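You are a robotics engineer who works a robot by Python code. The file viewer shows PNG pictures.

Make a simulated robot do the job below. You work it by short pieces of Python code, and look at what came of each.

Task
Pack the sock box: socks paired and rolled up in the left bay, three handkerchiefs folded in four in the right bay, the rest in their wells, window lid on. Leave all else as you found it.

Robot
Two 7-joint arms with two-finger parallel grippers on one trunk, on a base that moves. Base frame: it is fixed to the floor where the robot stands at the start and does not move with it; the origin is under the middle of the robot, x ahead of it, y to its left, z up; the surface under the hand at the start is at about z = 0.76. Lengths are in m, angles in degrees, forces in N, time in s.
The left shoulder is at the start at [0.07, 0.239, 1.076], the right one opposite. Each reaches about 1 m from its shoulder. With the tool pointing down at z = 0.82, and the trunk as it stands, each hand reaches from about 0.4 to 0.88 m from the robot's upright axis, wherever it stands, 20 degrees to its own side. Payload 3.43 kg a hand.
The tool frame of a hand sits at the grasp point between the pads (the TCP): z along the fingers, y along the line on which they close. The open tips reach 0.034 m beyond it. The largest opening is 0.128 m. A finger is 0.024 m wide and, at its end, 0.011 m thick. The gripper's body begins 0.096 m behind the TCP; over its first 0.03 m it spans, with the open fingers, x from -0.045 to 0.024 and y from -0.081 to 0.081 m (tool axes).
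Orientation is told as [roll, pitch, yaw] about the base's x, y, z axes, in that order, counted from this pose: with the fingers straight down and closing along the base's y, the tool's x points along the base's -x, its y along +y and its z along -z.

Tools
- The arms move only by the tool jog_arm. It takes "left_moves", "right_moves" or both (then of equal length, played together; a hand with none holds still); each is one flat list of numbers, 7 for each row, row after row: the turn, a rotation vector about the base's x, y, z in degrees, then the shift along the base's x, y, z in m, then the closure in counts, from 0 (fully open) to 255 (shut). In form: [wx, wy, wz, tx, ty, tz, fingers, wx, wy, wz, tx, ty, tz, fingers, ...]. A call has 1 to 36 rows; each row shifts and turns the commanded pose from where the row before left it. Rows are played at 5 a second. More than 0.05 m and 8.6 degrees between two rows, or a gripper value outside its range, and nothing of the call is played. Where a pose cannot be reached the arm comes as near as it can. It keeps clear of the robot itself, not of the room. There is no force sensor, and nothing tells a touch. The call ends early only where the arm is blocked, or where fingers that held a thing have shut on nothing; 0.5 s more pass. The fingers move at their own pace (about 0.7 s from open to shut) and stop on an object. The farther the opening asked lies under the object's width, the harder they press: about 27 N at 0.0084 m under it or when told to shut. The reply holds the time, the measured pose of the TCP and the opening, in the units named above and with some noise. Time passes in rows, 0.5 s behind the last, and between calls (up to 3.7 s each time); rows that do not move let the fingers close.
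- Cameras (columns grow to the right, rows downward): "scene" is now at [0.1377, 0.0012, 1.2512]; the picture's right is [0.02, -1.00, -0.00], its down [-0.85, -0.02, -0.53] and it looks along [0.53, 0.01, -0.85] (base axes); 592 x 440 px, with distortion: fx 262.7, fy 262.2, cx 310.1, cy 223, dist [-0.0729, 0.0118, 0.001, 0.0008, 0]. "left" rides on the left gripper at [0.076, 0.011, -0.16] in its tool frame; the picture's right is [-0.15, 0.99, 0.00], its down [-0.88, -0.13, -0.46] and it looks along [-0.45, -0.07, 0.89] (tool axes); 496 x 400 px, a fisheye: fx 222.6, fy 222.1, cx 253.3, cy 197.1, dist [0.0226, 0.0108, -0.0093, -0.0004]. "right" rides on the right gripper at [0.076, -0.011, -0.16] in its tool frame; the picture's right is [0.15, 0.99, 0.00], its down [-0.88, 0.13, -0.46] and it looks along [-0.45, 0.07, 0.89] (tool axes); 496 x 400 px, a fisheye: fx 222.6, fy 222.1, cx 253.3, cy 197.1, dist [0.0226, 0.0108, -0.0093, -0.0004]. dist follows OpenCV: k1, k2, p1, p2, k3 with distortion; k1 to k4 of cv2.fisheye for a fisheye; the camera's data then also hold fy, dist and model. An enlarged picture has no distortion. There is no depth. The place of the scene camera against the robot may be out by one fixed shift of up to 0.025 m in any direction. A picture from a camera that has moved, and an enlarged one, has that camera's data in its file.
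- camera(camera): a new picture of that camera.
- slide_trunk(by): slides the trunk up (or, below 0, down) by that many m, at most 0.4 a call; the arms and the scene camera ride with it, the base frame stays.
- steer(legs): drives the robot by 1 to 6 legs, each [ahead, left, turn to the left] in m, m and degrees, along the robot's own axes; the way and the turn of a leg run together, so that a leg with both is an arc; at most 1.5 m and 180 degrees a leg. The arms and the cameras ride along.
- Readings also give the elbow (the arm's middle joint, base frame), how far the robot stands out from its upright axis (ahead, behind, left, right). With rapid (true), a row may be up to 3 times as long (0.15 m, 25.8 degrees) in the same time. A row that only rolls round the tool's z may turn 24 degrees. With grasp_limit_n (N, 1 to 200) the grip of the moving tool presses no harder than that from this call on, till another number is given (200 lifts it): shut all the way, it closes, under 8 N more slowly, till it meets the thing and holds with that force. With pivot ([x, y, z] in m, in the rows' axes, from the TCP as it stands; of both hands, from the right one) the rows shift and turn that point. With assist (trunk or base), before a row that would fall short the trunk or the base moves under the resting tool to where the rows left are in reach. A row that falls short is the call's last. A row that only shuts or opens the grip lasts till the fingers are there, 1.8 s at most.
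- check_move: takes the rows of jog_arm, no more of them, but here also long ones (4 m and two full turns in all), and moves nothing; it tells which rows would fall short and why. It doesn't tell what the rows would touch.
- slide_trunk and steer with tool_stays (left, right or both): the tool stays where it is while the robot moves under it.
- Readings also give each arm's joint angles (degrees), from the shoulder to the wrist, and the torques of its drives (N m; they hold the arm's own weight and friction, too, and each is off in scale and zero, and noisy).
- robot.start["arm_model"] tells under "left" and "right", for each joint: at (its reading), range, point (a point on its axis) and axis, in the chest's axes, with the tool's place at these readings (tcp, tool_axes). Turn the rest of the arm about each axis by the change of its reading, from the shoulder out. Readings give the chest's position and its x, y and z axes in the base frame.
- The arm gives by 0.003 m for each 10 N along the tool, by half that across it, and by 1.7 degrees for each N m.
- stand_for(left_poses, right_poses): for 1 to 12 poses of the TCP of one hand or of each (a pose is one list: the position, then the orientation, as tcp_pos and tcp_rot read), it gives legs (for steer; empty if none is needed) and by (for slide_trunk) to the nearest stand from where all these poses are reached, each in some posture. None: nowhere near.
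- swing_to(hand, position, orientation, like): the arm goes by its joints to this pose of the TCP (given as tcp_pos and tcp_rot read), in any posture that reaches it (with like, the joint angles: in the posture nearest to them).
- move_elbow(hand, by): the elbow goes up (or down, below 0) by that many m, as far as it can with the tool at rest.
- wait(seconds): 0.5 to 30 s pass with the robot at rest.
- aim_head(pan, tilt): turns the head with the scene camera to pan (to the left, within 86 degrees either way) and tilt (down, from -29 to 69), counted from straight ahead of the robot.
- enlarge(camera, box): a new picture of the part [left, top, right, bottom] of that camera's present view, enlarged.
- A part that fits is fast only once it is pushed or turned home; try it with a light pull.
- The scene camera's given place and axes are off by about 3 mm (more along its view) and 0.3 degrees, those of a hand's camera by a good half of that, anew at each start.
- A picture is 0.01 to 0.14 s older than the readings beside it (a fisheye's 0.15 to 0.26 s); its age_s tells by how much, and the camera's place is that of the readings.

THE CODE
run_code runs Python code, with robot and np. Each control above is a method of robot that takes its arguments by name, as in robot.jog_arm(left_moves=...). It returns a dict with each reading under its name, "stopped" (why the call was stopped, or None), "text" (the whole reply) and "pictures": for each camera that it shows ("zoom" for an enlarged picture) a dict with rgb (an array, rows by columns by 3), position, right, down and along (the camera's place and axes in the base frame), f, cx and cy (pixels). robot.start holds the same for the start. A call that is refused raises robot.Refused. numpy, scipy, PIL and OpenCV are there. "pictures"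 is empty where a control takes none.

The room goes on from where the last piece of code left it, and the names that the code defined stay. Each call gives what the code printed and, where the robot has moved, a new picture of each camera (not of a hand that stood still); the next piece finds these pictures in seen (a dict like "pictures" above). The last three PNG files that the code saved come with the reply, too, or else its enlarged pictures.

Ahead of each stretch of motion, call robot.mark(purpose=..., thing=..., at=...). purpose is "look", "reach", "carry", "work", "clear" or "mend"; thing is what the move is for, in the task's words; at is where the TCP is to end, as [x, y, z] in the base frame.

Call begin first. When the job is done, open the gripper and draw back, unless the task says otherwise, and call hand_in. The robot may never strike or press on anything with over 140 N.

Request:
begin()

```text
The code runs in /workdir/runs/start0.
t: 0.0
left_tcp_pos: [0.5495, 0.136, 1.0011]
left_tcp_rot: [0.0, 0.1, 0.0]
left_gripper_width: 0.128
left_joint angles: [107.2, 33.6, -87.6, 107.0, -72.8, 97.0, -105.2]
left_joint torques: [25.6, -3.3, 8.43, -2.14, 0.22, 0.17, -0.03]
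left_elbow: [0.428, 0.45, 1.188]
right_tcp_pos: [0.4571, -0.2535, 0.9735]
right_tcp_rot: [0.0, 0.1, 0.0]
right_gripper_width: 0.128
right_joint angles: [106.0, 53.8, -85.6, 127.3, -72.0, 97.8, -104.9]
right_joint torques: [21.88, -0.72, 11.94, -1.07, 0.12, -0.01, -0.2]
right_elbow: [0.338, -0.566, 1.156]
trunk travel left (down, up): [-0.557, 0.383]
robot x, y, heading: [0.0005, -0.0013, 0.0]
stands out: [0.6, 0.3, 0.52, 0.64]
chest position: [0.0042, -0.0006, 1.0761]
chest axes: [[1.0, 0.0, -0.0039], [0.0, 1.0, 0.0005], [0.0039, -0.0005, 1.0]]
head pan, tilt: [1.3, 57.6]
at 0 s; pictures: scene, right, left
```

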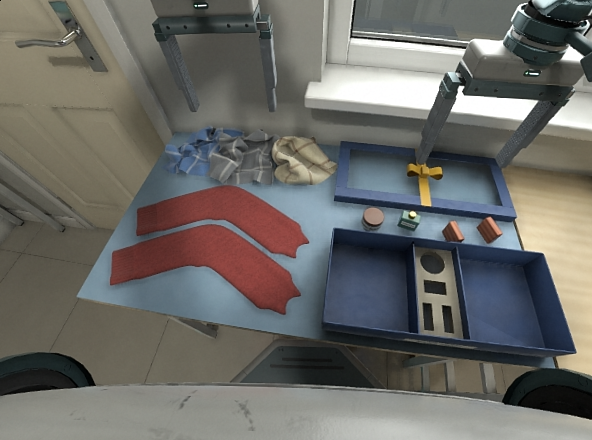

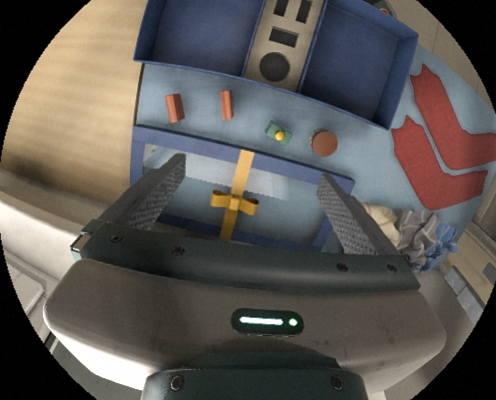

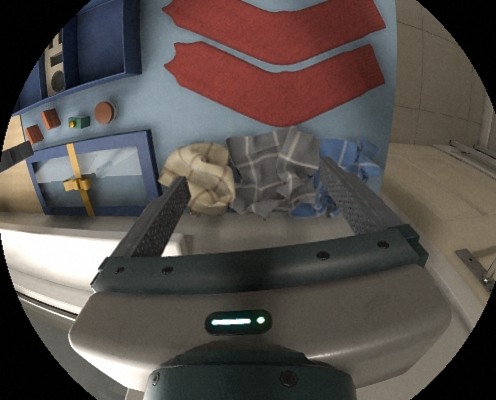

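```python
import json
print(robot.start.keys())
for k,v in robot.start['pictures'].items():
    print(k, {a:(b if a!='rgb' else b.shape) for a,b in v.items()})
print(robot.start['arm_model'])
from PIL import Image
def save(p,name): Image.fromarray(p['rgb']).save(name)
r=robot.enlarge(camera='scene',box=[90,110,350,330]); save(r['pictures']['zoom'],'a.png'); z1=r['pictures']['zoom']
print(r['text'])
r=robot.enlarge(camera='scene',box=[310,130,590,370]); save(r['pictures']['zoom'],'b.png'); z2=r['pictures']['zoom']
r=robot.enlarge(camera='scene',box=[150,110,350,200]); save(r['pictures']['zoom'],'c.png'); z3=r['pictures']['zoom']
print({a:(b if a!='rgb' else b.shape) for a,b in z3.items()})
```

```text
dict_keys(['stopped', 'text', 't', 'left_tcp_pos', 'left_tcp_rot', 'left_gripper_width', 'left_joint angles', 'left_joint torques', 'left_elbow', 'right_tcp_pos', 'right_tcp_rot', 'right_gripper_width', 'right_joint angles', 'right_joint torques', 'right_elbow', 'trunk travel left (down, up)', 'robot x, y, heading', 'stands out', 'chest position', 'chest axes', 'head pan, tilt', 'pictures', 'arm_model'])
scene {'position': array([1.3770e-01, 1.2000e-03, 1.2512e+00]), 'right': array([ 2.310e-02, -9.997e-01, -6.000e-04]), 'down': array([-0.8461, -0.0192, -0.5327]), 'along': array([ 0.5325,  0.0128, -0.8463]), 'f': 262.7, 'cx': 310.1, 'cy': 223.0, 'fy': 262.2, 'dist': array([-0.0729,  0.0118,  0.001 ,  0.0008,  0.    ]), 'model': 'radial', 'age_s': 0.083, 'rgb': (440, 592, 3)}
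right {'position': array([ 0.3807, -0.2647,  1.134 ]), 'right': array([-0.147 ,  0.9891,  0.0011]), 'down': array([0.8819, 0.1306, 0.4532]), 'along': array([ 0.4481,  0.0675, -0.8914]), 'f': 222.6, 'cx': 253.3, 'cy': 197.1, 'fy': 222.1, 'dist': array([ 0.0226,  0.0108, -0.0093, -0.0004]), 'model': 'fisheye', 'age_s': 0.229, 'rgb': (400, 496, 3)}
left {'position': array([0.4737, 0.1468, 1.1605]), 'right': array([1.455e-01, 9.894e-01, 3.000e-04]), 'down': array([ 0.8821, -0.1298,  0.4528]), 'along': array([ 0.4481, -0.0656, -0.8915]), 'f': 222.6, 'cx': 253.3, 'cy': 197.1, 'fy': 222.1, 'dist': array([ 0.0226,  0.0108, -0.0093, -0.0004]), 'model': 'fisheye', 'age_s': 0.224, 'rgb': (400, 496, 3)}
{'left': {'at': [107.18, 33.63, -87.56, 107.03, -72.83, 97.04, -105.21], 'range': [[-66.0, 170.0], [-23.0, 147.0], [-147.0, 147.0], [2.0, 144.0], [-164.0, 164.0], [-115.0, 115.0], [-172.0, 172.0]], 'point': [[0.0658, 0.1639, 0.0005], [0.0658, 0.24, 0.0005], [0.1679, 0.3112, 0.0325], [0.423, 0.4502, 0.1138], [0.4807, 0.3564, 0.137], [0.5402, 0.1372, 0.1655], [0.5405, 0.1371, 0.1105]], 'axis': [[0.0, -1.0, 0.0005], [-0.2992, 0.0005, 0.9542], [-0.7945, -0.5539, -0.2488], [0.3214, -0.036, -0.9463], [-0.2599, 0.9576, -0.1247], [0.9649, 0.2626, 0.0058], [-0.0061, 0.0006, 1.0]], 'slides': [False, False, False, False, False, False, False], 'tcp': [0.5416, 0.137, -0.0705], 'tool_axes': [[-1.0, -0.0003, -0.0061], [-0.0003, 1.0, -0.0006], [0.0061, -0.0006, -1.0]]}, 'right': {'at': [106.02, 53.82, -85.61, 127.34, -71.96, 97.81, -104.88], 'range': [[-66.0, 170.0], [-23.0, 147.0], [-147.0, 147.0], [2.0, 144.0], [-164.0, 164.0], [-115.0, 115.0], [-172.0, 172.0]], 'point': [[0.0658, -0.1627, 0.0007], [0.0658, -0.2389, 0.0007], [0.1386, -0.3426, 0.022], [0.3331, -0.5654, 0.0814], [0.39, -0.4716, 0.1063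], [0.448, -0.2524, 0.1376], [0.4483, -0.2524, 0.0826]], 'axis': [[0.0, -1.0, 0.0005], [0.2797, -0.0005, -0.9601], [0.5667, -0.8071, 0.1655], [-0.3382, -0.0447, 0.94], [0.2535, 0.9576, 0.1367], [-0.9665, 0.2568, -0.0061], [0.0061, -0.0008, -1.0]], 'slides': [False, False, False, False, False, False, False], 'tcp': [0.4494, -0.2526, -0.0984], 'tool_axes': [[-1.0, 0.0, -0.0061], [0.0, 1.0, -0.0008], [0.0061, -0.0008, -1.0]]}}
1.89 times; it has an f, cx and cy of its own
{'position': array([1.3770e-01, 1.2000e-03, 1.2512e+00]), 'right': array([ 2.310e-02, -9.997e-01, -6.000e-04]), 'down': array([-0.8461, -0.0192, -0.5327]), 'along': array([ 0.5325,  0.0128, -0.8463]), 'f': 748.5, 'cx': 476.4, 'cy': 423.5, 'age_s': 0.083, 'rgb': (444, 592, 3)}
at 0 s; pictures: a.png, b.png, c.png
```

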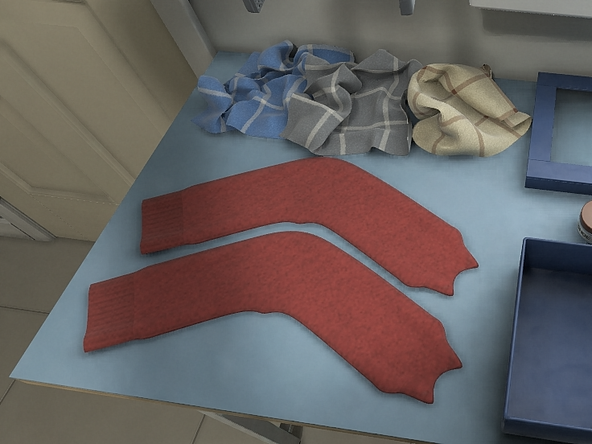

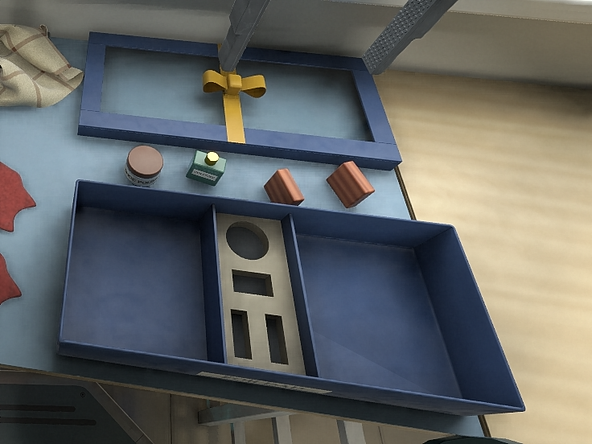

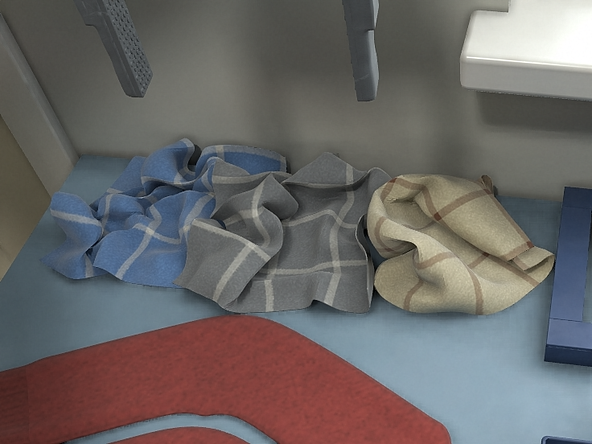

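```python
import cv2
from PIL import ImageDraw
def proj(p, P):
    P=np.atleast_2d(np.array(P,float)); d=P-p['position']
    x=d@p['right']; y=d@p['down']; z=d@p['along']
    m=p.get('model'); f=p['f']; fy=p.get('fy',f)
    if m=='fisheye':
        r=np.hypot(x,y); th=np.arctan2(r,z); k=p['dist']
        td=th*(1+k[0]*th**2+k[1]*th**4+k[2]*th**6+k[3]*th**8)
        s=td/np.maximum(r,1e-9); u=x*s; v=y*s
        u[th>1.5]=99
    else:
        zz=np.where(z>1e-3,z,1e-3)
        u=x/zz; v=y/zz
        if m=='radial':
            k1,k2,p1,p2,k3=p['dist']; r2=u*u+v*v; g=1+k1*r2+k2*r2**2+k3*r2**3
            u,v=u*g+2*p1*u*v+p2*(r2+2*u*u), v*g+p1*(r2+2*v*v)+2*p2*u*v
    return np.stack([p['cx']+f*u,p['cy']+fy*v],-1)
def ray(p,uv):
    f=p['f']; fy=p.get('fy',f); m=p.get('model')
    u=(uv[0]-p['cx'])/f; v=(uv[1]-p['cy'])/fy
    if m=='fisheye':
        td=np.hypot(u,v); k=p['dist']; th=td
        for i in range(20): th=td/(1+k[0]*th**2+k[1]*th**4+k[2]*th**6+k[3]*th**8)
        s=np.sin(th)/max(td,1e-9); c=np.array([u*s,v*s,np.cos(th)])
    else:
        if m=='radial':
            k1,k2,p1,p2,k3=p['dist']; u0,v0=u,v
            for i in range(30):
                r2=u*u+v*v; g=1+k1*r2+k2*r2**2+k3*r2**3
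                u,v=(u0-2*p1*u*v-p2*(r2+2*u*u))/g,(v0-p1*(r2+2*v*v)-2*p2*u*v)/g
        c=np.array([u,v,1.])
    d=c[0]*p['right']+c[1]*p['down']+c[2]*p['along']
    return d/np.linalg.norm(d)
def hit(p,uv,z):
    d=ray(p,uv); return p['position']+d*(z-p['position'][2])/d[2]
def tri(*obs):
    A=np.zeros((3,3)); b=np.zeros(3); L=[]
    for p,uv in obs:
        d=ray(p,uv); M=np.eye(3)-np.outer(d,d); A+=M; b+=M@p['position']; L.append((M,p['position']))
    X=np.linalg.solve(A,b)
    return X, [round(float(np.linalg.norm(M@(X-o))),4) for M,o in L]
def ortho(p,xr,yr,z,res=0.001,name=None,grid=0.05,marks=None):
    # up = +x, left = +y
    xs=np.arange(xr[1],xr[0],-res); ys=np.arange(yr[1],yr[0],-res)
    X,Y=np.meshgrid(xs,ys,indexing='ij')
    uv=proj(p,np.stack([X.ravel(),Y.ravel(),np.full(X.size,z)],-1)).astype(np.float32)
    im=cv2.remap(p['rgb'],uv[:,0].reshape(X.shape),uv[:,1].reshape(X.shape),cv2.INTER_CUBIC)
    if name:
        I=Image.fromarray(im).convert('RGBA'); O=Image.new('RGBA',I.size,(0,0,0,0)); D=ImageDraw.Draw(O)
        if grid:
            for x in np.arange(np.ceil(xr[0]/grid)*grid,xr[1],grid):
                r=(xr[1]-x)/res; D.line([(0,r),(I.size[0],r)],fill=(255,255,0,70)); D.text((2,r-11),'%.2f'%x,fill=(255,255,0,255))
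            for y in np.arange(np.ceil(yr[0]/grid)*grid,yr[1],grid):
                c=(yr[1]-y)/res; D.line([(c,0),(c,I.size[1])],fill=(255,255,0,70)); D.text((c+2,2),'%.2f'%y,fill=(255,255,0,255))
        for m in (marks or []):
            c=(yr[1]-m[1])/res; r=(xr[1]-m[0])/res; D.ellipse([c-3,r-3,c+3,r+3],outline=(0,255,0,255))
        Image.alpha_composite(I,O).convert('RGB').save(name)
    return im
S0=robot.start['pictures']
ortho(S0['scene'],(0.25,0.85),(-0.55,0.55),0.76,0.001,'a.png')
ortho(S0['left'],(0.25,0.85),(-0.55,0.55),0.76,0.001,'b.png')
ortho(S0['right'],(0.25,0.85),(-0.55,0.55),0.76,0.001,'c.png')
```

```text
at 0 s; pictures: a.png, b.png, c.png
```

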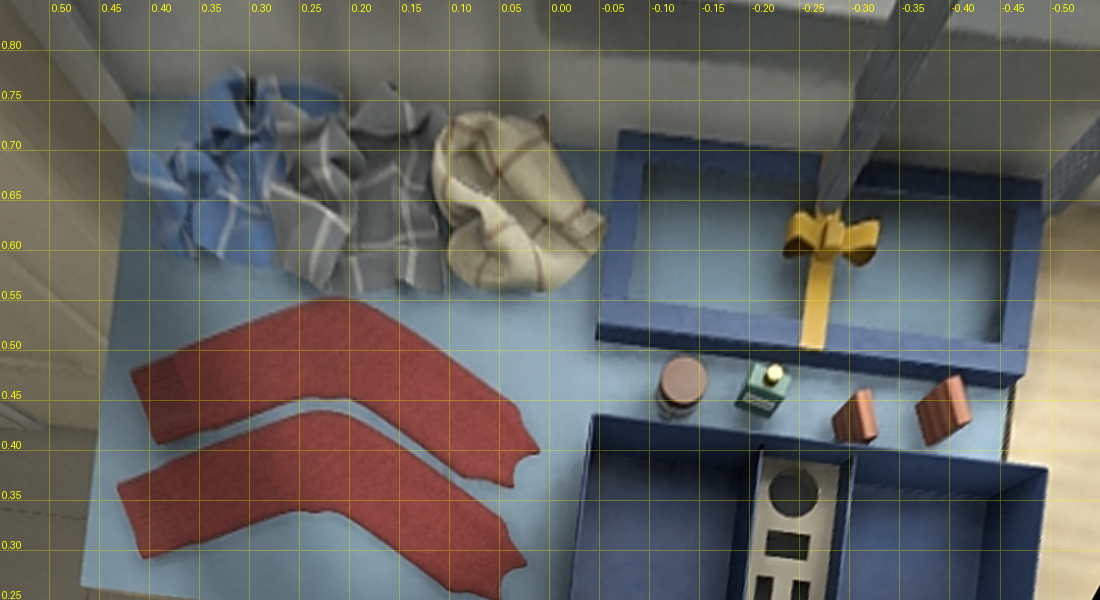

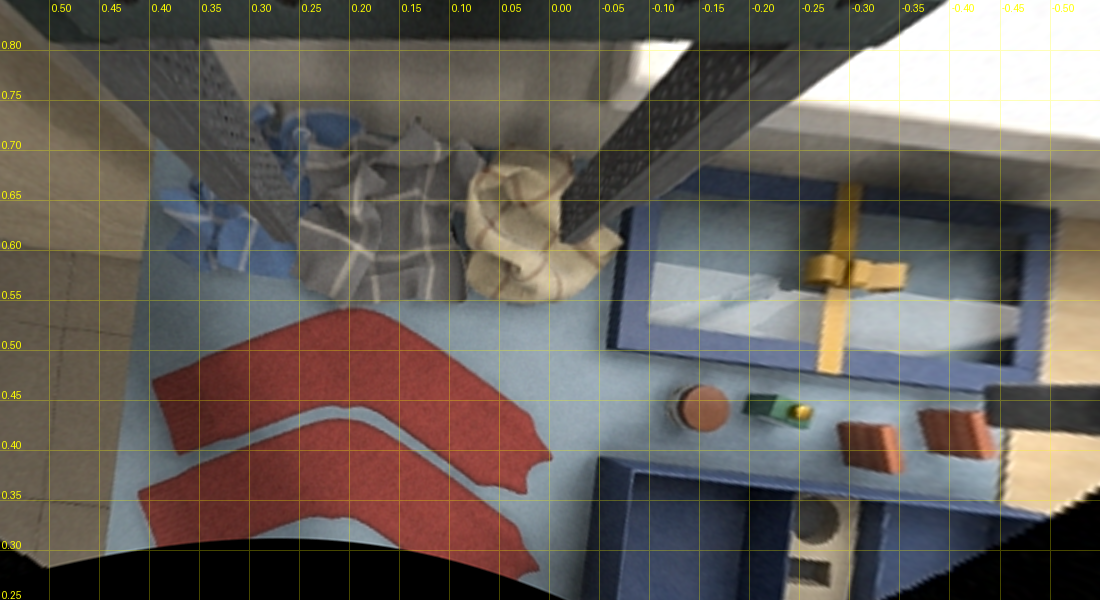

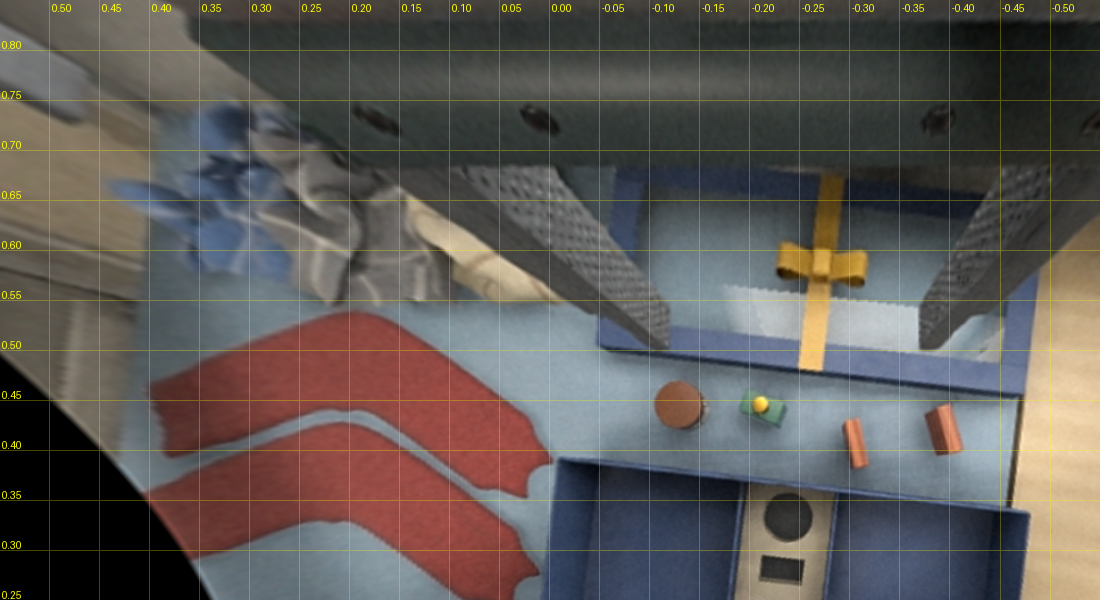

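```python
def zoom(cam,box,name=None):
    r=robot.enlarge(camera=cam,box=[int(b) for b in box]); z=r['pictures']['zoom']
    if name: save(z,name)
    return z
zr1=zoom('right',[150,0,350,165],'a.png')
zs1=zoom('scene',[350,190,510,310],'b.png')
zl1=zoom('left',[10,0,170,160],'c.png')
for z in (zr1,zs1,zl1): print({a:(b if a!='rgb' else b.shape) for a,b in z.items()})
```

```text
{'position': array([ 0.3807, -0.2647,  1.134 ]), 'right': array([-0.147 ,  0.9891,  0.0011]), 'down': array([0.8819, 0.1306, 0.4532]), 'along': array([ 0.4481,  0.0675, -0.8914]), 'f': 374.4, 'cx': 257.8, 'cy': 521.8, 'age_s': 0.229, 'rgb': (496, 496, 3)}
{'position': array([1.3770e-01, 1.2000e-03, 1.2512e+00]), 'right': array([ 2.310e-02, -9.997e-01, -6.000e-04]), 'down': array([-0.8461, -0.0192, -0.5327]), 'along': array([ 0.5325,  0.0128, -0.8463]), 'f': 917.5, 'cx': -139.7, 'cy': 123.1, 'age_s': 0.083, 'rgb': (444, 592, 3)}
{'position': array([0.4737, 0.1468, 1.1605]), 'right': array([1.455e-01, 9.894e-01, 3.000e-04]), 'down': array([ 0.8821, -0.1298,  0.4528]), 'along': array([ 0.4481, -0.0656, -0.8915]), 'f': 252.0, 'cx': 540.2, 'cy': 540.2, 'age_s': 0.224, 'rgb': (496, 496, 3)}
at 0 s; pictures: a.png, b.png, c.png
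```

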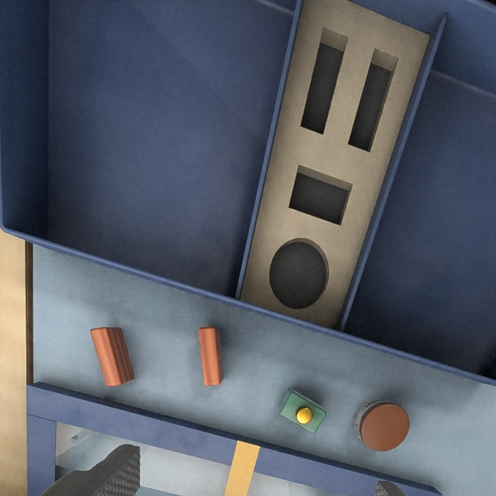

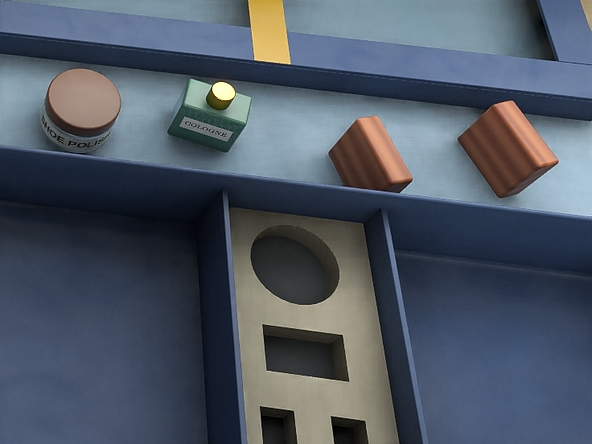

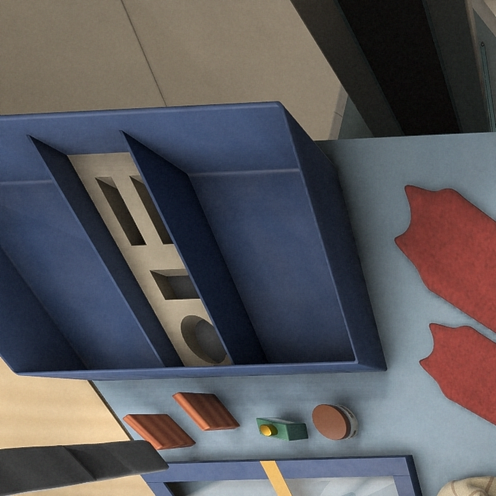

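```python
import time
def tiles(cam,region=None,n=(4,3)):
    W,H=(592,440) if cam=='scene' else (496,400)
    l,t,r,b=region or (0,0,W,H)
    out=[]
    xs=np.linspace(l,r,n[0]+1); ys=np.linspace(t,b,n[1]+1)
    for i in range(n[0]):
        for j in range(n[1]):
            box=[max(0,xs[i]-3),max(0,ys[j]-3),min(W,xs[i+1]+3),min(H,ys[j+1]+3)]
            try: out.append(zoom(cam,box))
            except Exception as e: print('skip',box,str(e)[:80])
    return out
def sample(T,P):
    out=np.zeros((len(P),3),np.uint8); best=np.zeros(len(P))
    for p in T:
        h,w=p['rgb'].shape[:2]
        uv=proj(p,P); ok=(uv[:,0]>=0.5)&(uv[:,0]<w-1.5)&(uv[:,1]>=0.5)&(uv[:,1]<h-1.5)
        sc=np.where(ok,p['f'],0)
        m=sc>best
        if not m.any(): continue
        idx=np.where(m)[0]; n=len(idx); pad=(-n)%1000
        U=np.concatenate([uv[idx],np.zeros((pad,2))]).astype(np.float32).reshape(-1,1000,2)
        v=cv2.remap(p['rgb'],U[...,0],U[...,1],cv2.INTER_LINEAR).reshape(-1,3)[:n]
        out[idx]=v; best[idx]=sc[idx]
    return out
def annotate(im,xr,yr,res,name,grid=0.05,marks=None,lines=None,gain=1.0):
    if gain!=1: im=np.clip(im.astype(float)*gain,0,255).astype(np.uint8)
    I=Image.fromarray(im).convert('RGBA'); O=Image.new('RGBA',I.size,(0,0,0,0)); D=ImageDraw.Draw(O)
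    fmt='%.2f' if (grid or 1)>=0.01 else '%.3f'
    if grid:
        for x in np.arange(np.ceil(xr[0]/grid-1e-6)*grid,xr[1],grid):
            r=(xr[1]-x)/res; D.line([(0,r),(I.size[0],r)],fill=(255,255,0,60)); D.text((2,r-11),fmt%x,fill=(255,255,0,255))
        for y in np.arange(np.ceil(yr[0]/grid-1e-6)*grid,yr[1],grid):
            c=(yr[1]-y)/res; D.line([(c,0),(c,I.size[1])],fill=(255,255,0,60)); D.text((c+2,2),fmt%y,fill=(255,255,0,255))
    for m in (marks or []):
        c=(yr[1]-m[1])/res; r=(xr[1]-m[0])/res; D.ellipse([c-3,r-3,c+3,r+3],outline=(0,255,0,255))
    for L in (lines or []):
        D.line([((yr[1]-m[1])/res,(xr[1]-m[0])/res) for m in L],fill=(0,255,0,200))
    Image.alpha_composite(I,O).convert('RGB').save(name)
def hio(T,xr,yr,z,res=0.001,name=None,**kw):
    if isinstance(T,dict): T=[T]
    xs=np.arange(xr[1],xr[0],-res); ys=np.arange(yr[1],yr[0],-res)
    X,Y=np.meshgrid(xs,ys,indexing='ij')
    im=sample(T,np.stack([X.ravel(),Y.ravel(),np.full(X.size,z)],-1)).reshape(X.shape+(3,))
    if name: annotate(im,xr,yr,res,name,**kw)
    return im
t0=time.time()
T0={}
T0['scene']=tiles('scene',(70,110,590,370),(5,3))+[S0['scene']]
T0['right']=tiles('right',(110,0,470,260),(4,3))+[S0['right']]
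T0['left']=tiles('left',(10,0,410,230),(5,3))+[S0['left']]
print(time.time()-t0, [[round(p['f']) for p in T] for T in T0.values()])
hio(T0['right'],(0.15,0.72),(-0.52,0.05),0.76,0.0006,'a.png')
hio(T0['left'],(0.15,0.8),(-0.15,0.5),0.76,0.0007,'b.png')
hio(T0['scene'],(0.15,0.8),(-0.55,0.55),0.76,0.001,'c.png')
```

```text
19.018407821655273 [[1151, 1172, 1117, 1207, 1222, 1172, 1231, 1243, 1201, 1192, 1210, 1157, 1135, 1156, 1105, 263], [518, 808, 892, 712, 1036, 1101, 563, 874, 954, 319, 467, 553, 223], [347, 258, 468, 287, 754, 906, 718, 1062, 1204, 732, 1075, 1220, 512, 787, 938, 223]]
at 0 s; pictures: a.png, b.png, c.png
```

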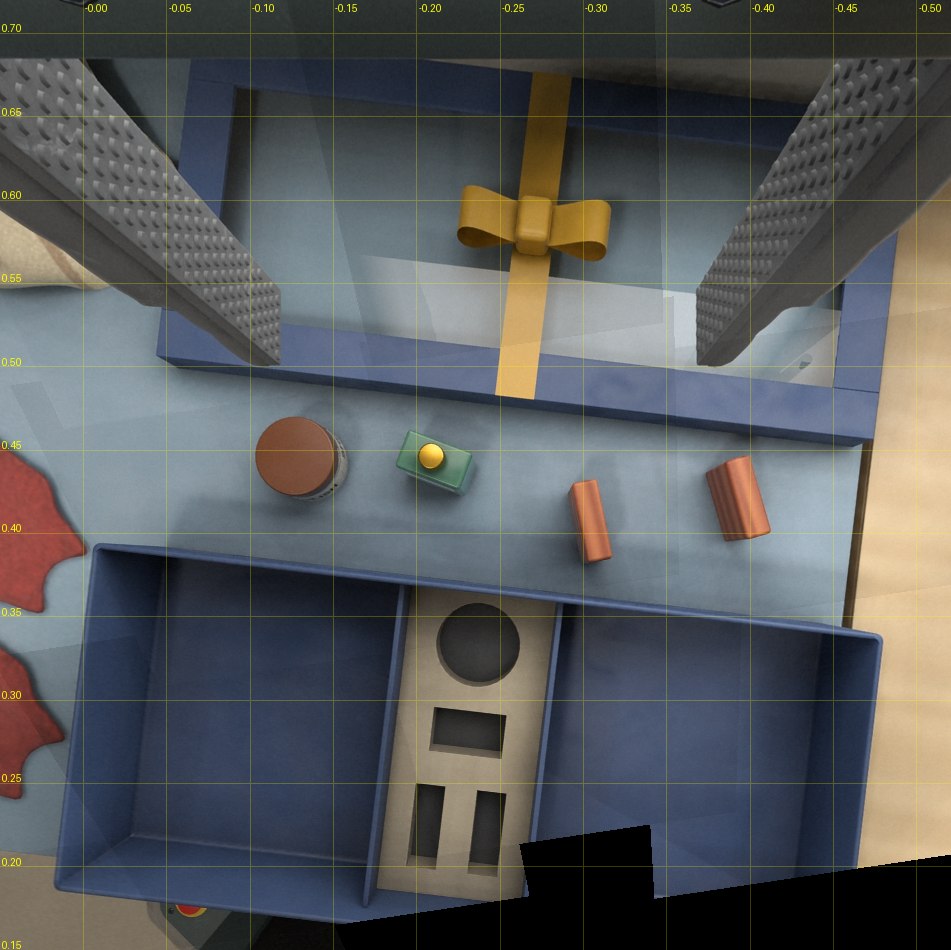

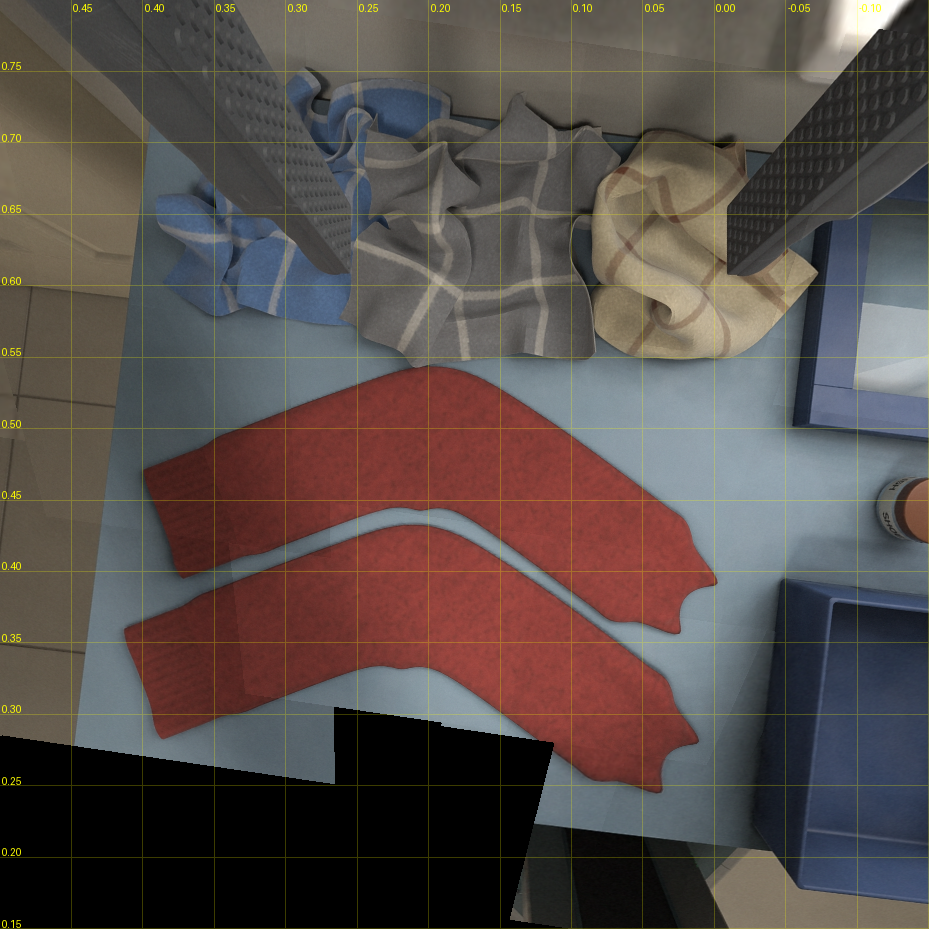

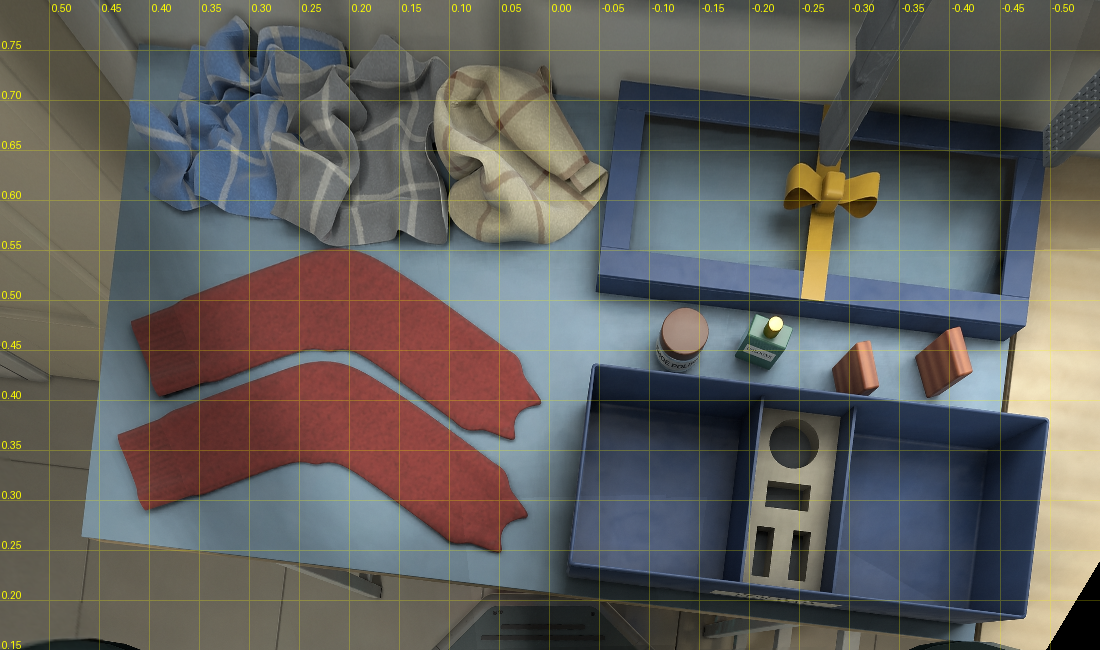

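```python
zoom('scene',[240,250,330,320],'a.png')
zoom('scene',[100,225,190,295],'b.png')
zoom('scene',[385,290,505,375],'c.png');
```

```text
at 0 s; pictures: a.png, b.png, c.png
```

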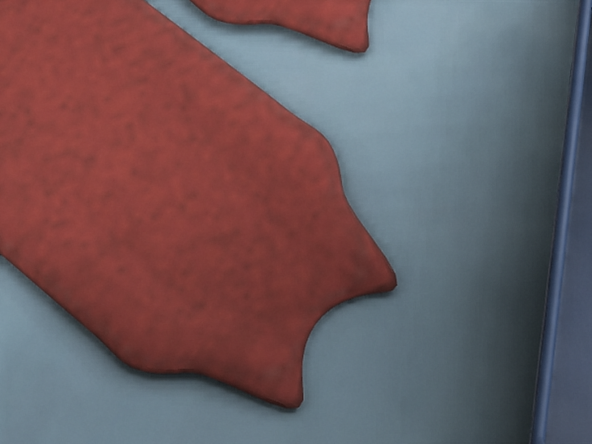

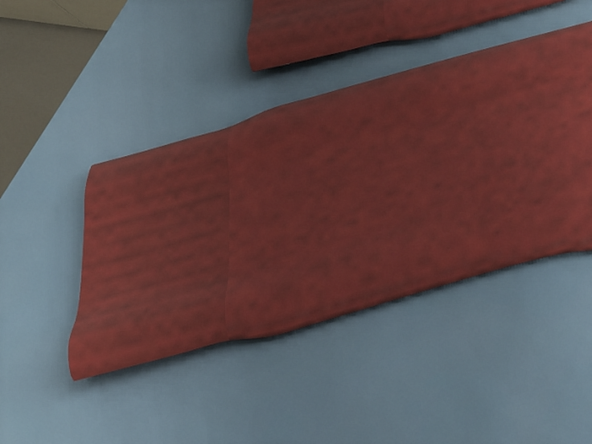

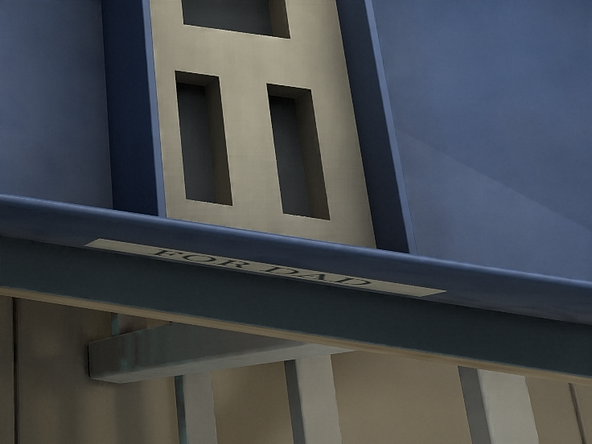

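```python
hio(T0['left'],(0.52,0.78),(-0.1,0.42),0.77,0.0004,'a.png',gain=1.3)
hio(T0['scene'],(0.52,0.80),(-0.08,0.44),0.77,0.0004,'b.png',gain=1.3)
zoom('scene',[290,0,592,230],'c.png');
```

```text
at 0 s; pictures: a.png, b.png, c.png
```

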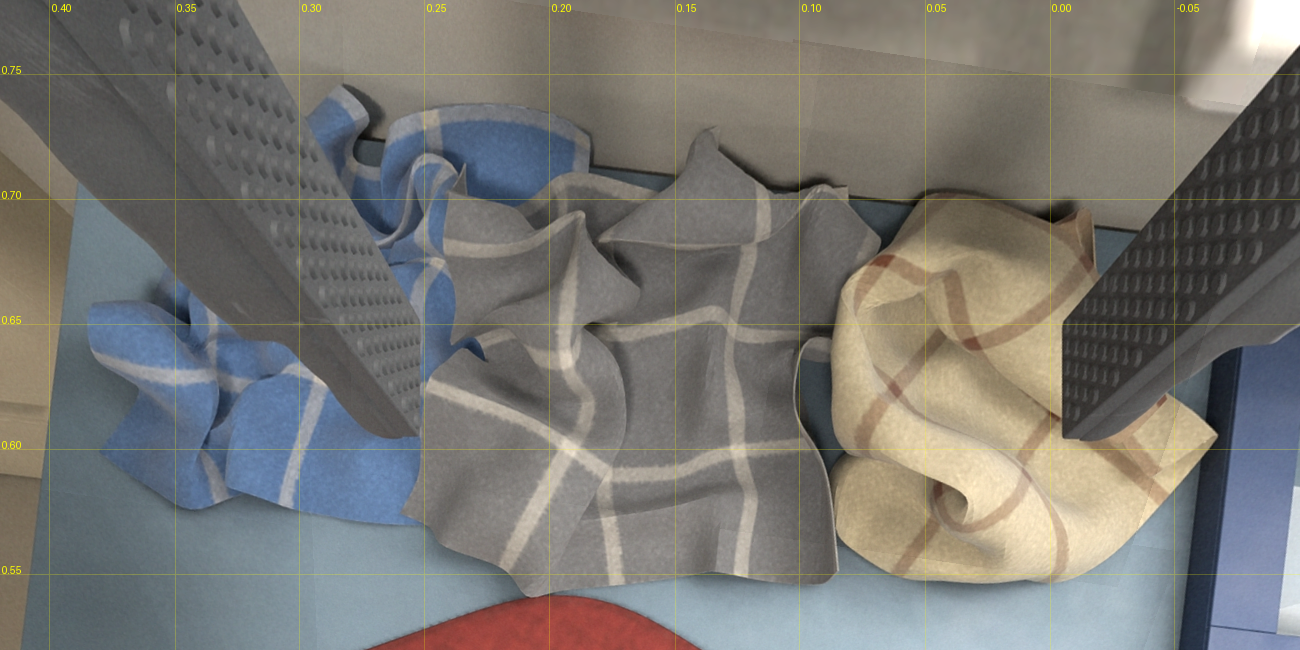

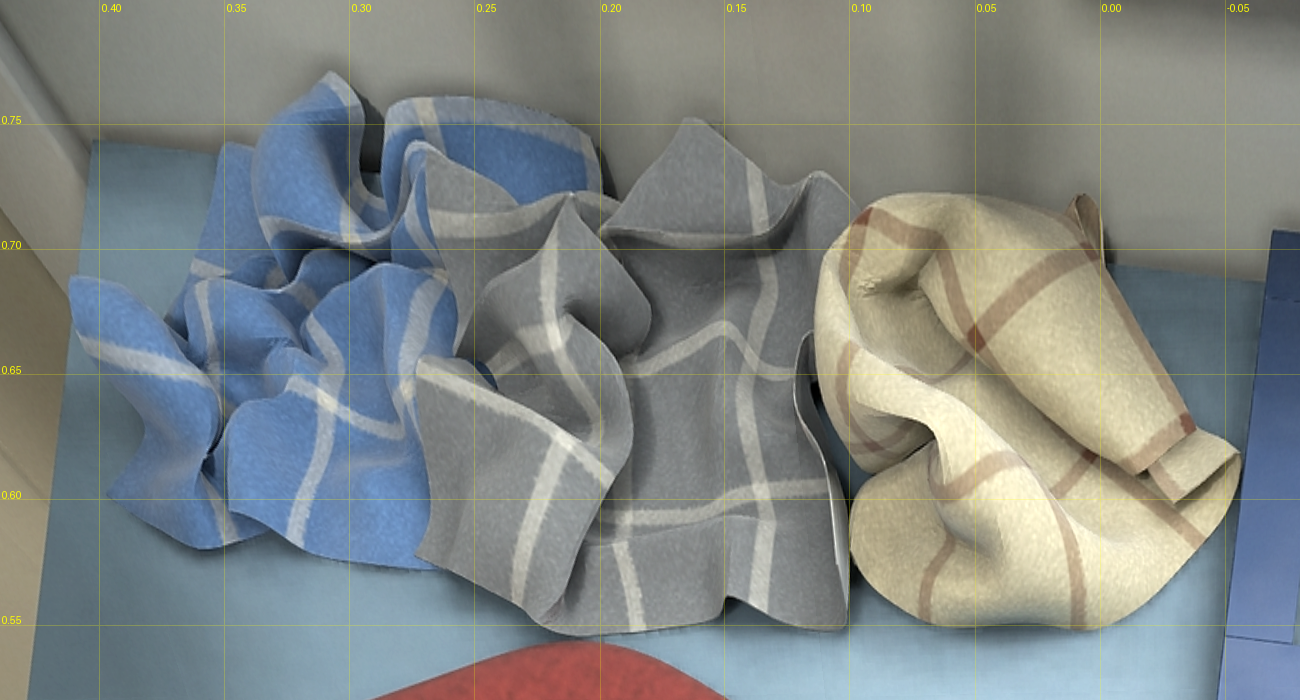

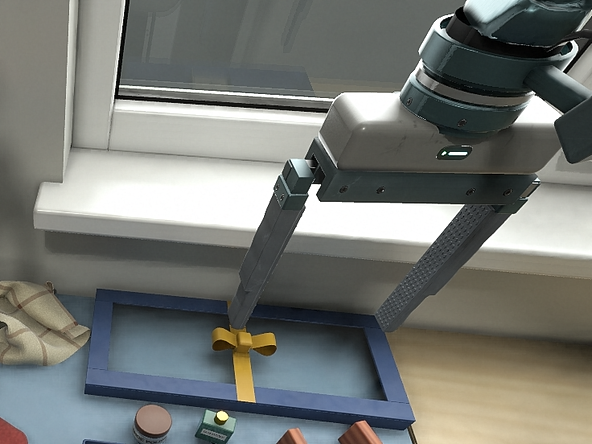

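```python
from scipy.optimize import least_squares
from scipy.spatial.transform import Rotation as Rot
def pR(c,r): return np.array([0.72-0.0006*r,0.05-0.0006*c,0.76])
def pL(c,r): return np.array([0.8-0.0007*r,0.5-0.0007*c,0.76])
def pS(c,r): return np.array([0.8-0.001*r,0.55-0.001*c,0.76])
obs={
'bFL':dict(right=pR(94,544),left=pL(831,599),scene=pS(593,364)),
'bFR':dict(right=pR(883,636),scene=pS(1049,418)),
'bNL':dict(right=pR(54,888),left=pL(798,888),scene=pS(569,565)),
'cap':dict(right=pR(431,456),scene=pS(776,323)),
'pol':dict(right=pR(295,456),scene=pS(685,330)),
'toe1':dict(right=pR(86,552),left=pL(717,582),scene=pS(541,402)),
'toe2':dict(right=pR(65,738),left=pL(698,741),scene=pS(528,515)),
'toe3':dict(right=pR(44,610),left=pL(680,633),scene=pS(514,439)),
'toe4':dict(right=pR(21,797),left=pL(661,792),scene=pS(501,552)),
'cuf1':dict(left=pL(142,471),scene=pS(131,321)),
'cuf2':dict(left=pL(181,578),scene=pS(159,397)),
'cuf3':dict(left=pL(124,629),scene=pS(118,436)),
'cuf4':dict(left=pL(161,739),scene=pS(145,511)),
'lidNL':dict(right=pR(156,356),left=pL(811,426),scene=pS(599,284)),
'sqFL':dict(right=pR(434,707),scene=pS(768,480)),
'sqFR':dict(right=pR(506,716),scene=pS(811,485)),
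}
def bundle(obs,S0,verbose=True):
    names=list(obs); cams=['scene','left','right']
    X0=[]
    for n in names:
        A=np.zeros((3,3)); b=np.zeros(3)
        for c,P in obs[n].items():
            d=P-S0[c]['position']; d/=np.linalg.norm(d); M=np.eye(3)-np.outer(d,d); A+=M; b+=M@S0[c]['position']
        X0.append(np.linalg.solve(A,b))
    def res(v):
        C=v[:18].reshape(3,6); X=v[18:].reshape(-1,3); out=[]
        for i,n in enumerate(names):
            for c,P in obs[n].items():
                k=cams.index(c); d=P-S0[c]['position']; d=Rot.from_rotvec(C[k,3:]).apply(d/np.linalg.norm(d))
                e=X[i]-S0[c]['position']-C[k,:3]; out+=list((e-d*(e@d))/0.0007)
        out+=list(C[0,:3]/0.015)+list(C[0,3:]/np.radians(0.3))
        for k in (1,2): out+=list(C[k,:3]/0.0015)+list(C[k,3:]/np.radians(0.15))
        return np.array(out)
    s=least_squares(res,np.concatenate([np.zeros(18),np.ravel(X0)]),loss='soft_l1')
    C=s.x[:18].reshape(3,6); X=s.x[18:].reshape(-1,3)
    if verbose:
        for k,c in enumerate(cams): print(c,np.round(C[k,:3],4),np.round(np.degrees(C[k,3:]),2))
        r=res(s.x); j=0
        for i,n in enumerate(names):
            m=len(obs[n])*3; print(n,np.round(X[i],4),round(np.linalg.norm(r[j:j+m])*0.7,2)); j+=m
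    return C,dict(zip(names,X))
C,X=bundle(obs,S0)
```

```text
scene [-0.0037 -0.0102 -0.0053] [-0.16  0.01  0.  ]
left [-0.001   0.0001  0.0009] [ 0.    0.05 -0.05]
right [ 0.0011  0.     -0.0009] [-0.02 -0.03 -0.02]
bFL [ 0.3928 -0.0483  0.8195] 0.24
bFR [ 0.3464 -0.445   0.8199] 0.11
bNL [ 0.2193 -0.028   0.8189] 1.16
cap [ 0.44   -0.2153  0.8032] 0.14
pol [ 0.4431 -0.1375  0.7883] 0.87
toe1 [ 0.3908 -0.0024  0.7602] 0.88
toe2 [0.2792 0.0106 0.7596] 0.92
toe3 [0.3552 0.0238 0.759 ] 0.61
toe4 [0.2432 0.0371 0.7593] 0.14
cuf1 [0.4692 0.4    0.7622] 0.13
cuf2 [0.3945 0.3726 0.7623] 0.07
cuf3 [0.3578 0.4154 0.7587] 0.56
cuf4 [0.2824 0.3863 0.7627] 0.33
lidNL [ 0.4988 -0.0574  0.78  ] 5.23
sqFL [ 0.3038 -0.2147  0.7885] 0.15
sqFR [ 0.299  -0.2545  0.7891] 0.15
at 0 s; pictures: none, as the robot has not moved
```

```python
AM=robot.start['arm_model']
R0=np.diag([-1.,1,-1])
def rpy2R(rpy): return Rot.from_euler('xyz',rpy,degrees=True).as_matrix()@R0
def R2rpy(R): return Rot.from_matrix(R@R0.T).as_euler('xyz',degrees=True)
def fk_chest(h,q,allpts=False):
    m=AM[h]; R=np.eye(3); t=np.zeros(3); pts=[]
    for i in range(7):
        a=np.array(m['axis'][i]); a=a/np.linalg.norm(a); p=np.array(m['point'][i])
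        pts.append(R@p+t)
        Ri=Rot.from_rotvec(a*np.radians(q[i]-m['at'][i])).as_matrix()
        t=R@(p-Ri@p)+t; R=R@Ri
    P=R@np.array(m['tcp'])+t; A=R@np.array(m['tool_axes']).T
    return (P,A,np.array(pts)) if allpts else (P,A)
def fk(h,q,chest=None,allpts=False):
    cp,cR=chest if chest is not None else (np.array(ST['chest position']),np.array(ST['chest axes']).T)
    P,A,pts=fk_chest(h,q,True)
    return (cp+cR@P,cR@A,cp+pts@cR.T) if allpts else (cp+cR@P,cR@A)
ST=dict(robot.start)
for h in ('left','right'):
    P,A=fk(h,ST[h+'_joint angles']); print(P,ST[h+'_tcp_pos'],R2rpy(A))
    print(np.round(fk_chest(h,[0]*7,True)[2],3),np.round(fk_chest(h,[0]*7)[0],3)); print(np.round(fk_chest(h,[0]*7)[1],2))
r=robot.check_move(right_moves=[0,0,0,-0.16,0.33,-0.1,0, 0,0,0,0,0,-0.08,0]); print(r['text'])
r=robot.check_move(left_moves=[0,0,0,-0.2,0.23,-0.1,0, 0,0,0,0,0,-0.11,0]); print(r['text'])
r=robot.stand_for(left_poses=[[0.45,0.36,0.79,0,0,20],[0.33,0.37,0.79,0,0,20]],right_poses=[[0.40,0.05,0.79,0,0,-37],[0.29,0.06,0.79,0,0,-37],[0.3,-0.11,0.81,0,0,0]]); print(r['text'])
```

```text
[0.54556531 0.13616743 1.00351511] [0.5495, 0.136, 1.0011] [-0.02097223 -0.10461926  0.03305304]
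[[ 0.066  0.164  0.   ]
 [ 0.066  0.24   0.   ]
 [ 0.066  0.24  -0.128]
 [ 0.1    0.24  -0.428]
 [ 0.068  0.24  -0.536]
 [ 0.069  0.24  -0.765]
 [ 0.069  0.24  -0.82 ]] [ 0.07   0.24  -1.001]
[[-1. -0.  0.]
 [-0.  1. -0.]
 [-0. -0. -1.]]
[ 0.45356853 -0.2530471   0.97581094] [0.4571, -0.2535, 0.9735] [-0.0042035  -0.15317467 -0.00223848]
[[ 0.066 -0.163  0.001]
 [ 0.066 -0.239  0.001]
 [ 0.066 -0.239 -0.128]
 [ 0.1   -0.239 -0.427]
 [ 0.068 -0.239 -0.535]
 [ 0.069 -0.239 -0.764]
 [ 0.069 -0.239 -0.819]] [ 0.07 -0.24 -1.  ]
[[-1. -0.  0.]
 [-0.  1. -0.]
 [-0. -0. -1.]]
every row is in reach
left hand would fall short: row 2 (row 2: joint 4 at its end (1 is at the shoulder); short by 0.086 m and 0.0 degrees; another posture of the arm reaches the last pose; with assist the robot looks for a place from which the rows are in reach)
legs: [[-0.075, 0.0, 0.0]]
by: 0.0
at 0 s; pictures: scene
```

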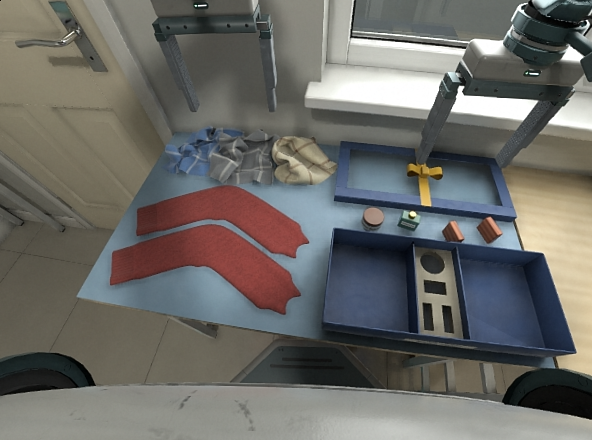

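```python
def chest_of(bx,by,hd,dz):
    Rz=Rot.from_euler('z',hd,degrees=True).as_matrix()
    return (np.array([bx,by,1.0761+dz-0.0024])+Rz@np.array([0.0077,0,0]), Rz@np.array(robot.start['chest axes']).T)
def ik(h,P,R,chest,q0,w=0.002,fix=None):
    lo,hi=np.array(AM[h]['range']).T
    def f(q):
        p,A=fk(h,q,chest)
        e=[(p-P),0.2*Rot.from_matrix(A@R.T).as_rotvec(),w*np.radians(q-np.array(q0))]
        if fix: e.append([0.2*np.radians(q[i]-v) for i,v in fix.items()])
        return np.concatenate(e)
    s=least_squares(f,np.clip(q0,lo+.01,hi-.01),bounds=(lo,hi))
    p,A=fk(h,s.x,chest)
    return s.x,np.linalg.norm(p-P),np.degrees(np.linalg.norm(Rot.from_matrix(A@R.T).as_rotvec()))
def ik_axis(h,P,d,chest,q0):
    lo,hi=np.array(AM[h]['range']).T
    def f(q4):
        p,A=fk(h,list(q4)+[0,0,0],chest); return np.concatenate([p-P,0.1*(A[:,2]-d)])
    s=least_squares(f,q0,bounds=(lo[:4],hi[:4])); p,A,pts=fk(h,list(s.x)+[0,0,0],chest,True)
    return s.x,p,A,pts
np.set_printoptions(precision=3,suppress=True,linewidth=160)
for bx,by,hd,dz in [(-0.2,0.05,-6.4,0.15),(-0.2,0.05,-6.4,0.25),(-0.2,0.05,-6.4,0.3),(-0.25,0.05,-6.4,0.2),(-0.2,0.0,-6.4,0.2)]:
    ch=chest_of(bx,by,hd,dz); print('---',bx,by,hd,dz)
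    for P in ([0.34,0.19,0.96],[0.34,0.19,0.92]):
        q,p,A,pts=ik_axis('left',np.array(P),np.array([0.8,-0.6,0]),ch,[0,30,-30,90]); print('mandrel',q,p,A[:,2],'elbow',pts[3],'x',A[:,0])
    for h,P,yaw in [('left',[0.4425,0.358,0.79],20),('left',[0.33,0.37,0.79],20),('right',[0.404,0.049,0.79],-37),('right',[0.28,0.05,0.79],-37),('right',[0.35,0.18,1.03],-37),('right',[0.30,-0.11,0.81],-6)]:
        q,e,a=ik(h,np.array(P),rpy2R([0,0,yaw]),ch,ST[h+'_joint angles']); print(h,P,np.round(q),round(e,4),round(a,1))
```

```text
--- -0.2 0.05 -6.4 0.15
mandrel [ -9.737  42.941 -17.766 126.884] [0.34  0.192 0.957] [ 0.727 -0.673  0.141] elbow [-0.092  0.566  0.903] x [ 0.486  0.359 -0.797]
mandrel [-11.569  39.875 -18.26  123.929] [0.34  0.191 0.918] [ 0.757 -0.646  0.098] elbow [-0.107  0.55   0.889] x [ 0.411  0.354 -0.84 ]
left [0.4425, 0.358, 0.79] [  78.   52. -103.   92.  -99.   68. -112.] 0.0 0.0
left [0.33, 0.37, 0.79] [  76.   63. -105.  113. -108.   68.  -99.] 0.0 0.0
right [0.404, 0.049, 0.79] [  76.    5. -100.   77. -102.   76.  -74.] 0.0 0.0
right [0.28, 0.05, 0.79] [  71.   10.  -99.  102. -111.   83.  -54.] 0.0 0.0
right [0.35, 0.18, 1.03] [ 98.  -8. -94.  80. -81.  87. -61.] 0.0 0.0
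right [0.3, -0.11, 0.81] [  76.   30. -100.  111. -108.   78.  -97.] 0.0 0.0
--- -0.2 0.05 -6.4 0.25
mandrel [-13.211  36.123 -19.292 118.906] [0.34 0.19 0.96] [ 0.792 -0.61   0.025] elbow [-0.123  0.528  0.974] x [ 0.303  0.356 -0.884]
mandrel [-13.692  34.004 -20.104 115.183] [0.34 0.19 0.92] [ 0.807 -0.589 -0.027] elbow [-0.13   0.515  0.966] x [ 0.233  0.361 -0.903]
left [0.4425, 0.358, 0.79] [  69.   47. -105.   82. -101.   59. -114.] 0.0 0.0
left [0.33, 0.37, 0.79] [  67.   58. -107.  103. -114.   58.  -99.] 0.0 0.0
right [0.404, 0.049, 0.79] [  68.    1. -103.   66. -106.   69.  -79.] 0.0 0.0
right [0.28, 0.05, 0.79] [  62.    9. -102.   92. -119.   77.  -59.] 0.0 0.0
right [0.35, 0.18, 1.03] [ 88.  -9. -97.  80. -91.  83. -61.] 0.0 0.0
right [0.3, -0.11, 0.81] [  68.   28. -104.  102. -116.   71. -100.] 0.0 0.0
--- -0.2 0.05 -6.4 0.3
mandrel [-13.745  33.508 -20.318 114.206] [0.34  0.19  0.961] [ 0.811 -0.584 -0.041] elbow [-0.131  0.512  1.014] x [ 0.216  0.363 -0.906]
mandrel [-13.711  31.624 -21.206 110.12 ] [0.34  0.189 0.922] [ 0.82  -0.564 -0.096] elbow [-0.134  0.5    1.006] x [ 0.149  0.372 -0.916]
left [0.4425, 0.358, 0.79] [  65.   44. -105.   75. -101.   54. -117.] 0.0 0.0
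left [0.33, 0.37, 0.79] [  62.   55. -107.   97. -115.   54. -100.] 0.0 0.0
right [0.404, 0.049, 0.79] [  64.   -1. -105.   58. -107.   65.  -83.] 0.0 0.0
right [0.28, 0.05, 0.79] [  58.    7. -103.   86. -122.   73.  -62.] 0.0 0.0
right [0.35, 0.18, 1.03] [ 83.  -9. -99.  78. -95.  81. -61.] 0.0 0.0
right [0.3, -0.11, 0.81] [  64.   26. -105.   96. -118.   67. -102.] 0.0 0.0
--- -0.25 0.05 -6.4 0.2
mandrel [ -3.392  40.469 -22.303 117.262] [0.34  0.191 0.959] [ 0.762 -0.643  0.081] elbow [-0.11   0.546  0.939] x [ 0.424  0.4   -0.813]
mandrel [ -4.862  37.754 -22.541 114.05 ] [0.34  0.19  0.919] [ 0.786 -0.618  0.036] elbow [-0.121  0.531  0.926] x [ 0.352  0.399 -0.847]
left [0.4425, 0.358, 0.79] [  74.   45. -103.   76.  -96.   64. -120.] 0.0 0.0
left [0.33, 0.37, 0.79] [  73.   57. -106.  100. -106.   63. -106.] 0.0 0.0
right [0.404, 0.049, 0.79] [  73.   -1. -102.   59.  -99.   71.  -86.] 0.0 0.0
right [0.28, 0.05, 0.79] [  69.    7. -101.   89. -111.   77.  -64.] 0.0 0.0
right [0.35, 0.18, 1.03] [ 93. -11. -96.  69. -85.  85. -70.] 0.0 0.0
right [0.3, -0.11, 0.81] [  73.   26. -102.   97. -108.   73. -105.] 0.0 0.0
--- -0.2 0.0 -6.4 0.2
mandrel [-16.062  44.6   -13.174 124.042] [0.34  0.191 0.959] [ 0.785 -0.619  0.033] elbow [-0.122  0.53   0.967] x [ 0.388  0.45  -0.804]
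mandrel [-16.596  41.871 -14.494 120.67 ] [0.34 0.19 0.92] [ 0.804 -0.594 -0.011] elbow [-0.131  0.515  0.954] x [ 0.318  0.446 -0.837]
left [0.4425, 0.358, 0.79] [  74.   54. -105.   85.  -98.   62. -119.] 0.0 0.0
left [0.33, 0.37, 0.79] [  72.   65. -108.  106. -109.   60. -106.] 0.0 0.0
right [0.404, 0.049, 0.79] [  72.   -3. -103.   66. -103.   73.  -76.] 0.0 0.0
right [0.28, 0.05, 0.79] [  67.    3. -101.   92. -114.   80.  -55.] 0.0 0.0
right [0.35, 0.18, 1.03] [ 93. -15. -96.  72. -85.  85. -62.] 0.0 0.0
right [0.3, -0.11, 0.81] [  71.   23. -102.  104. -112.   76.  -94.] 0.0 0.0
at 0 s; pictures: none, as the robot has not moved
```

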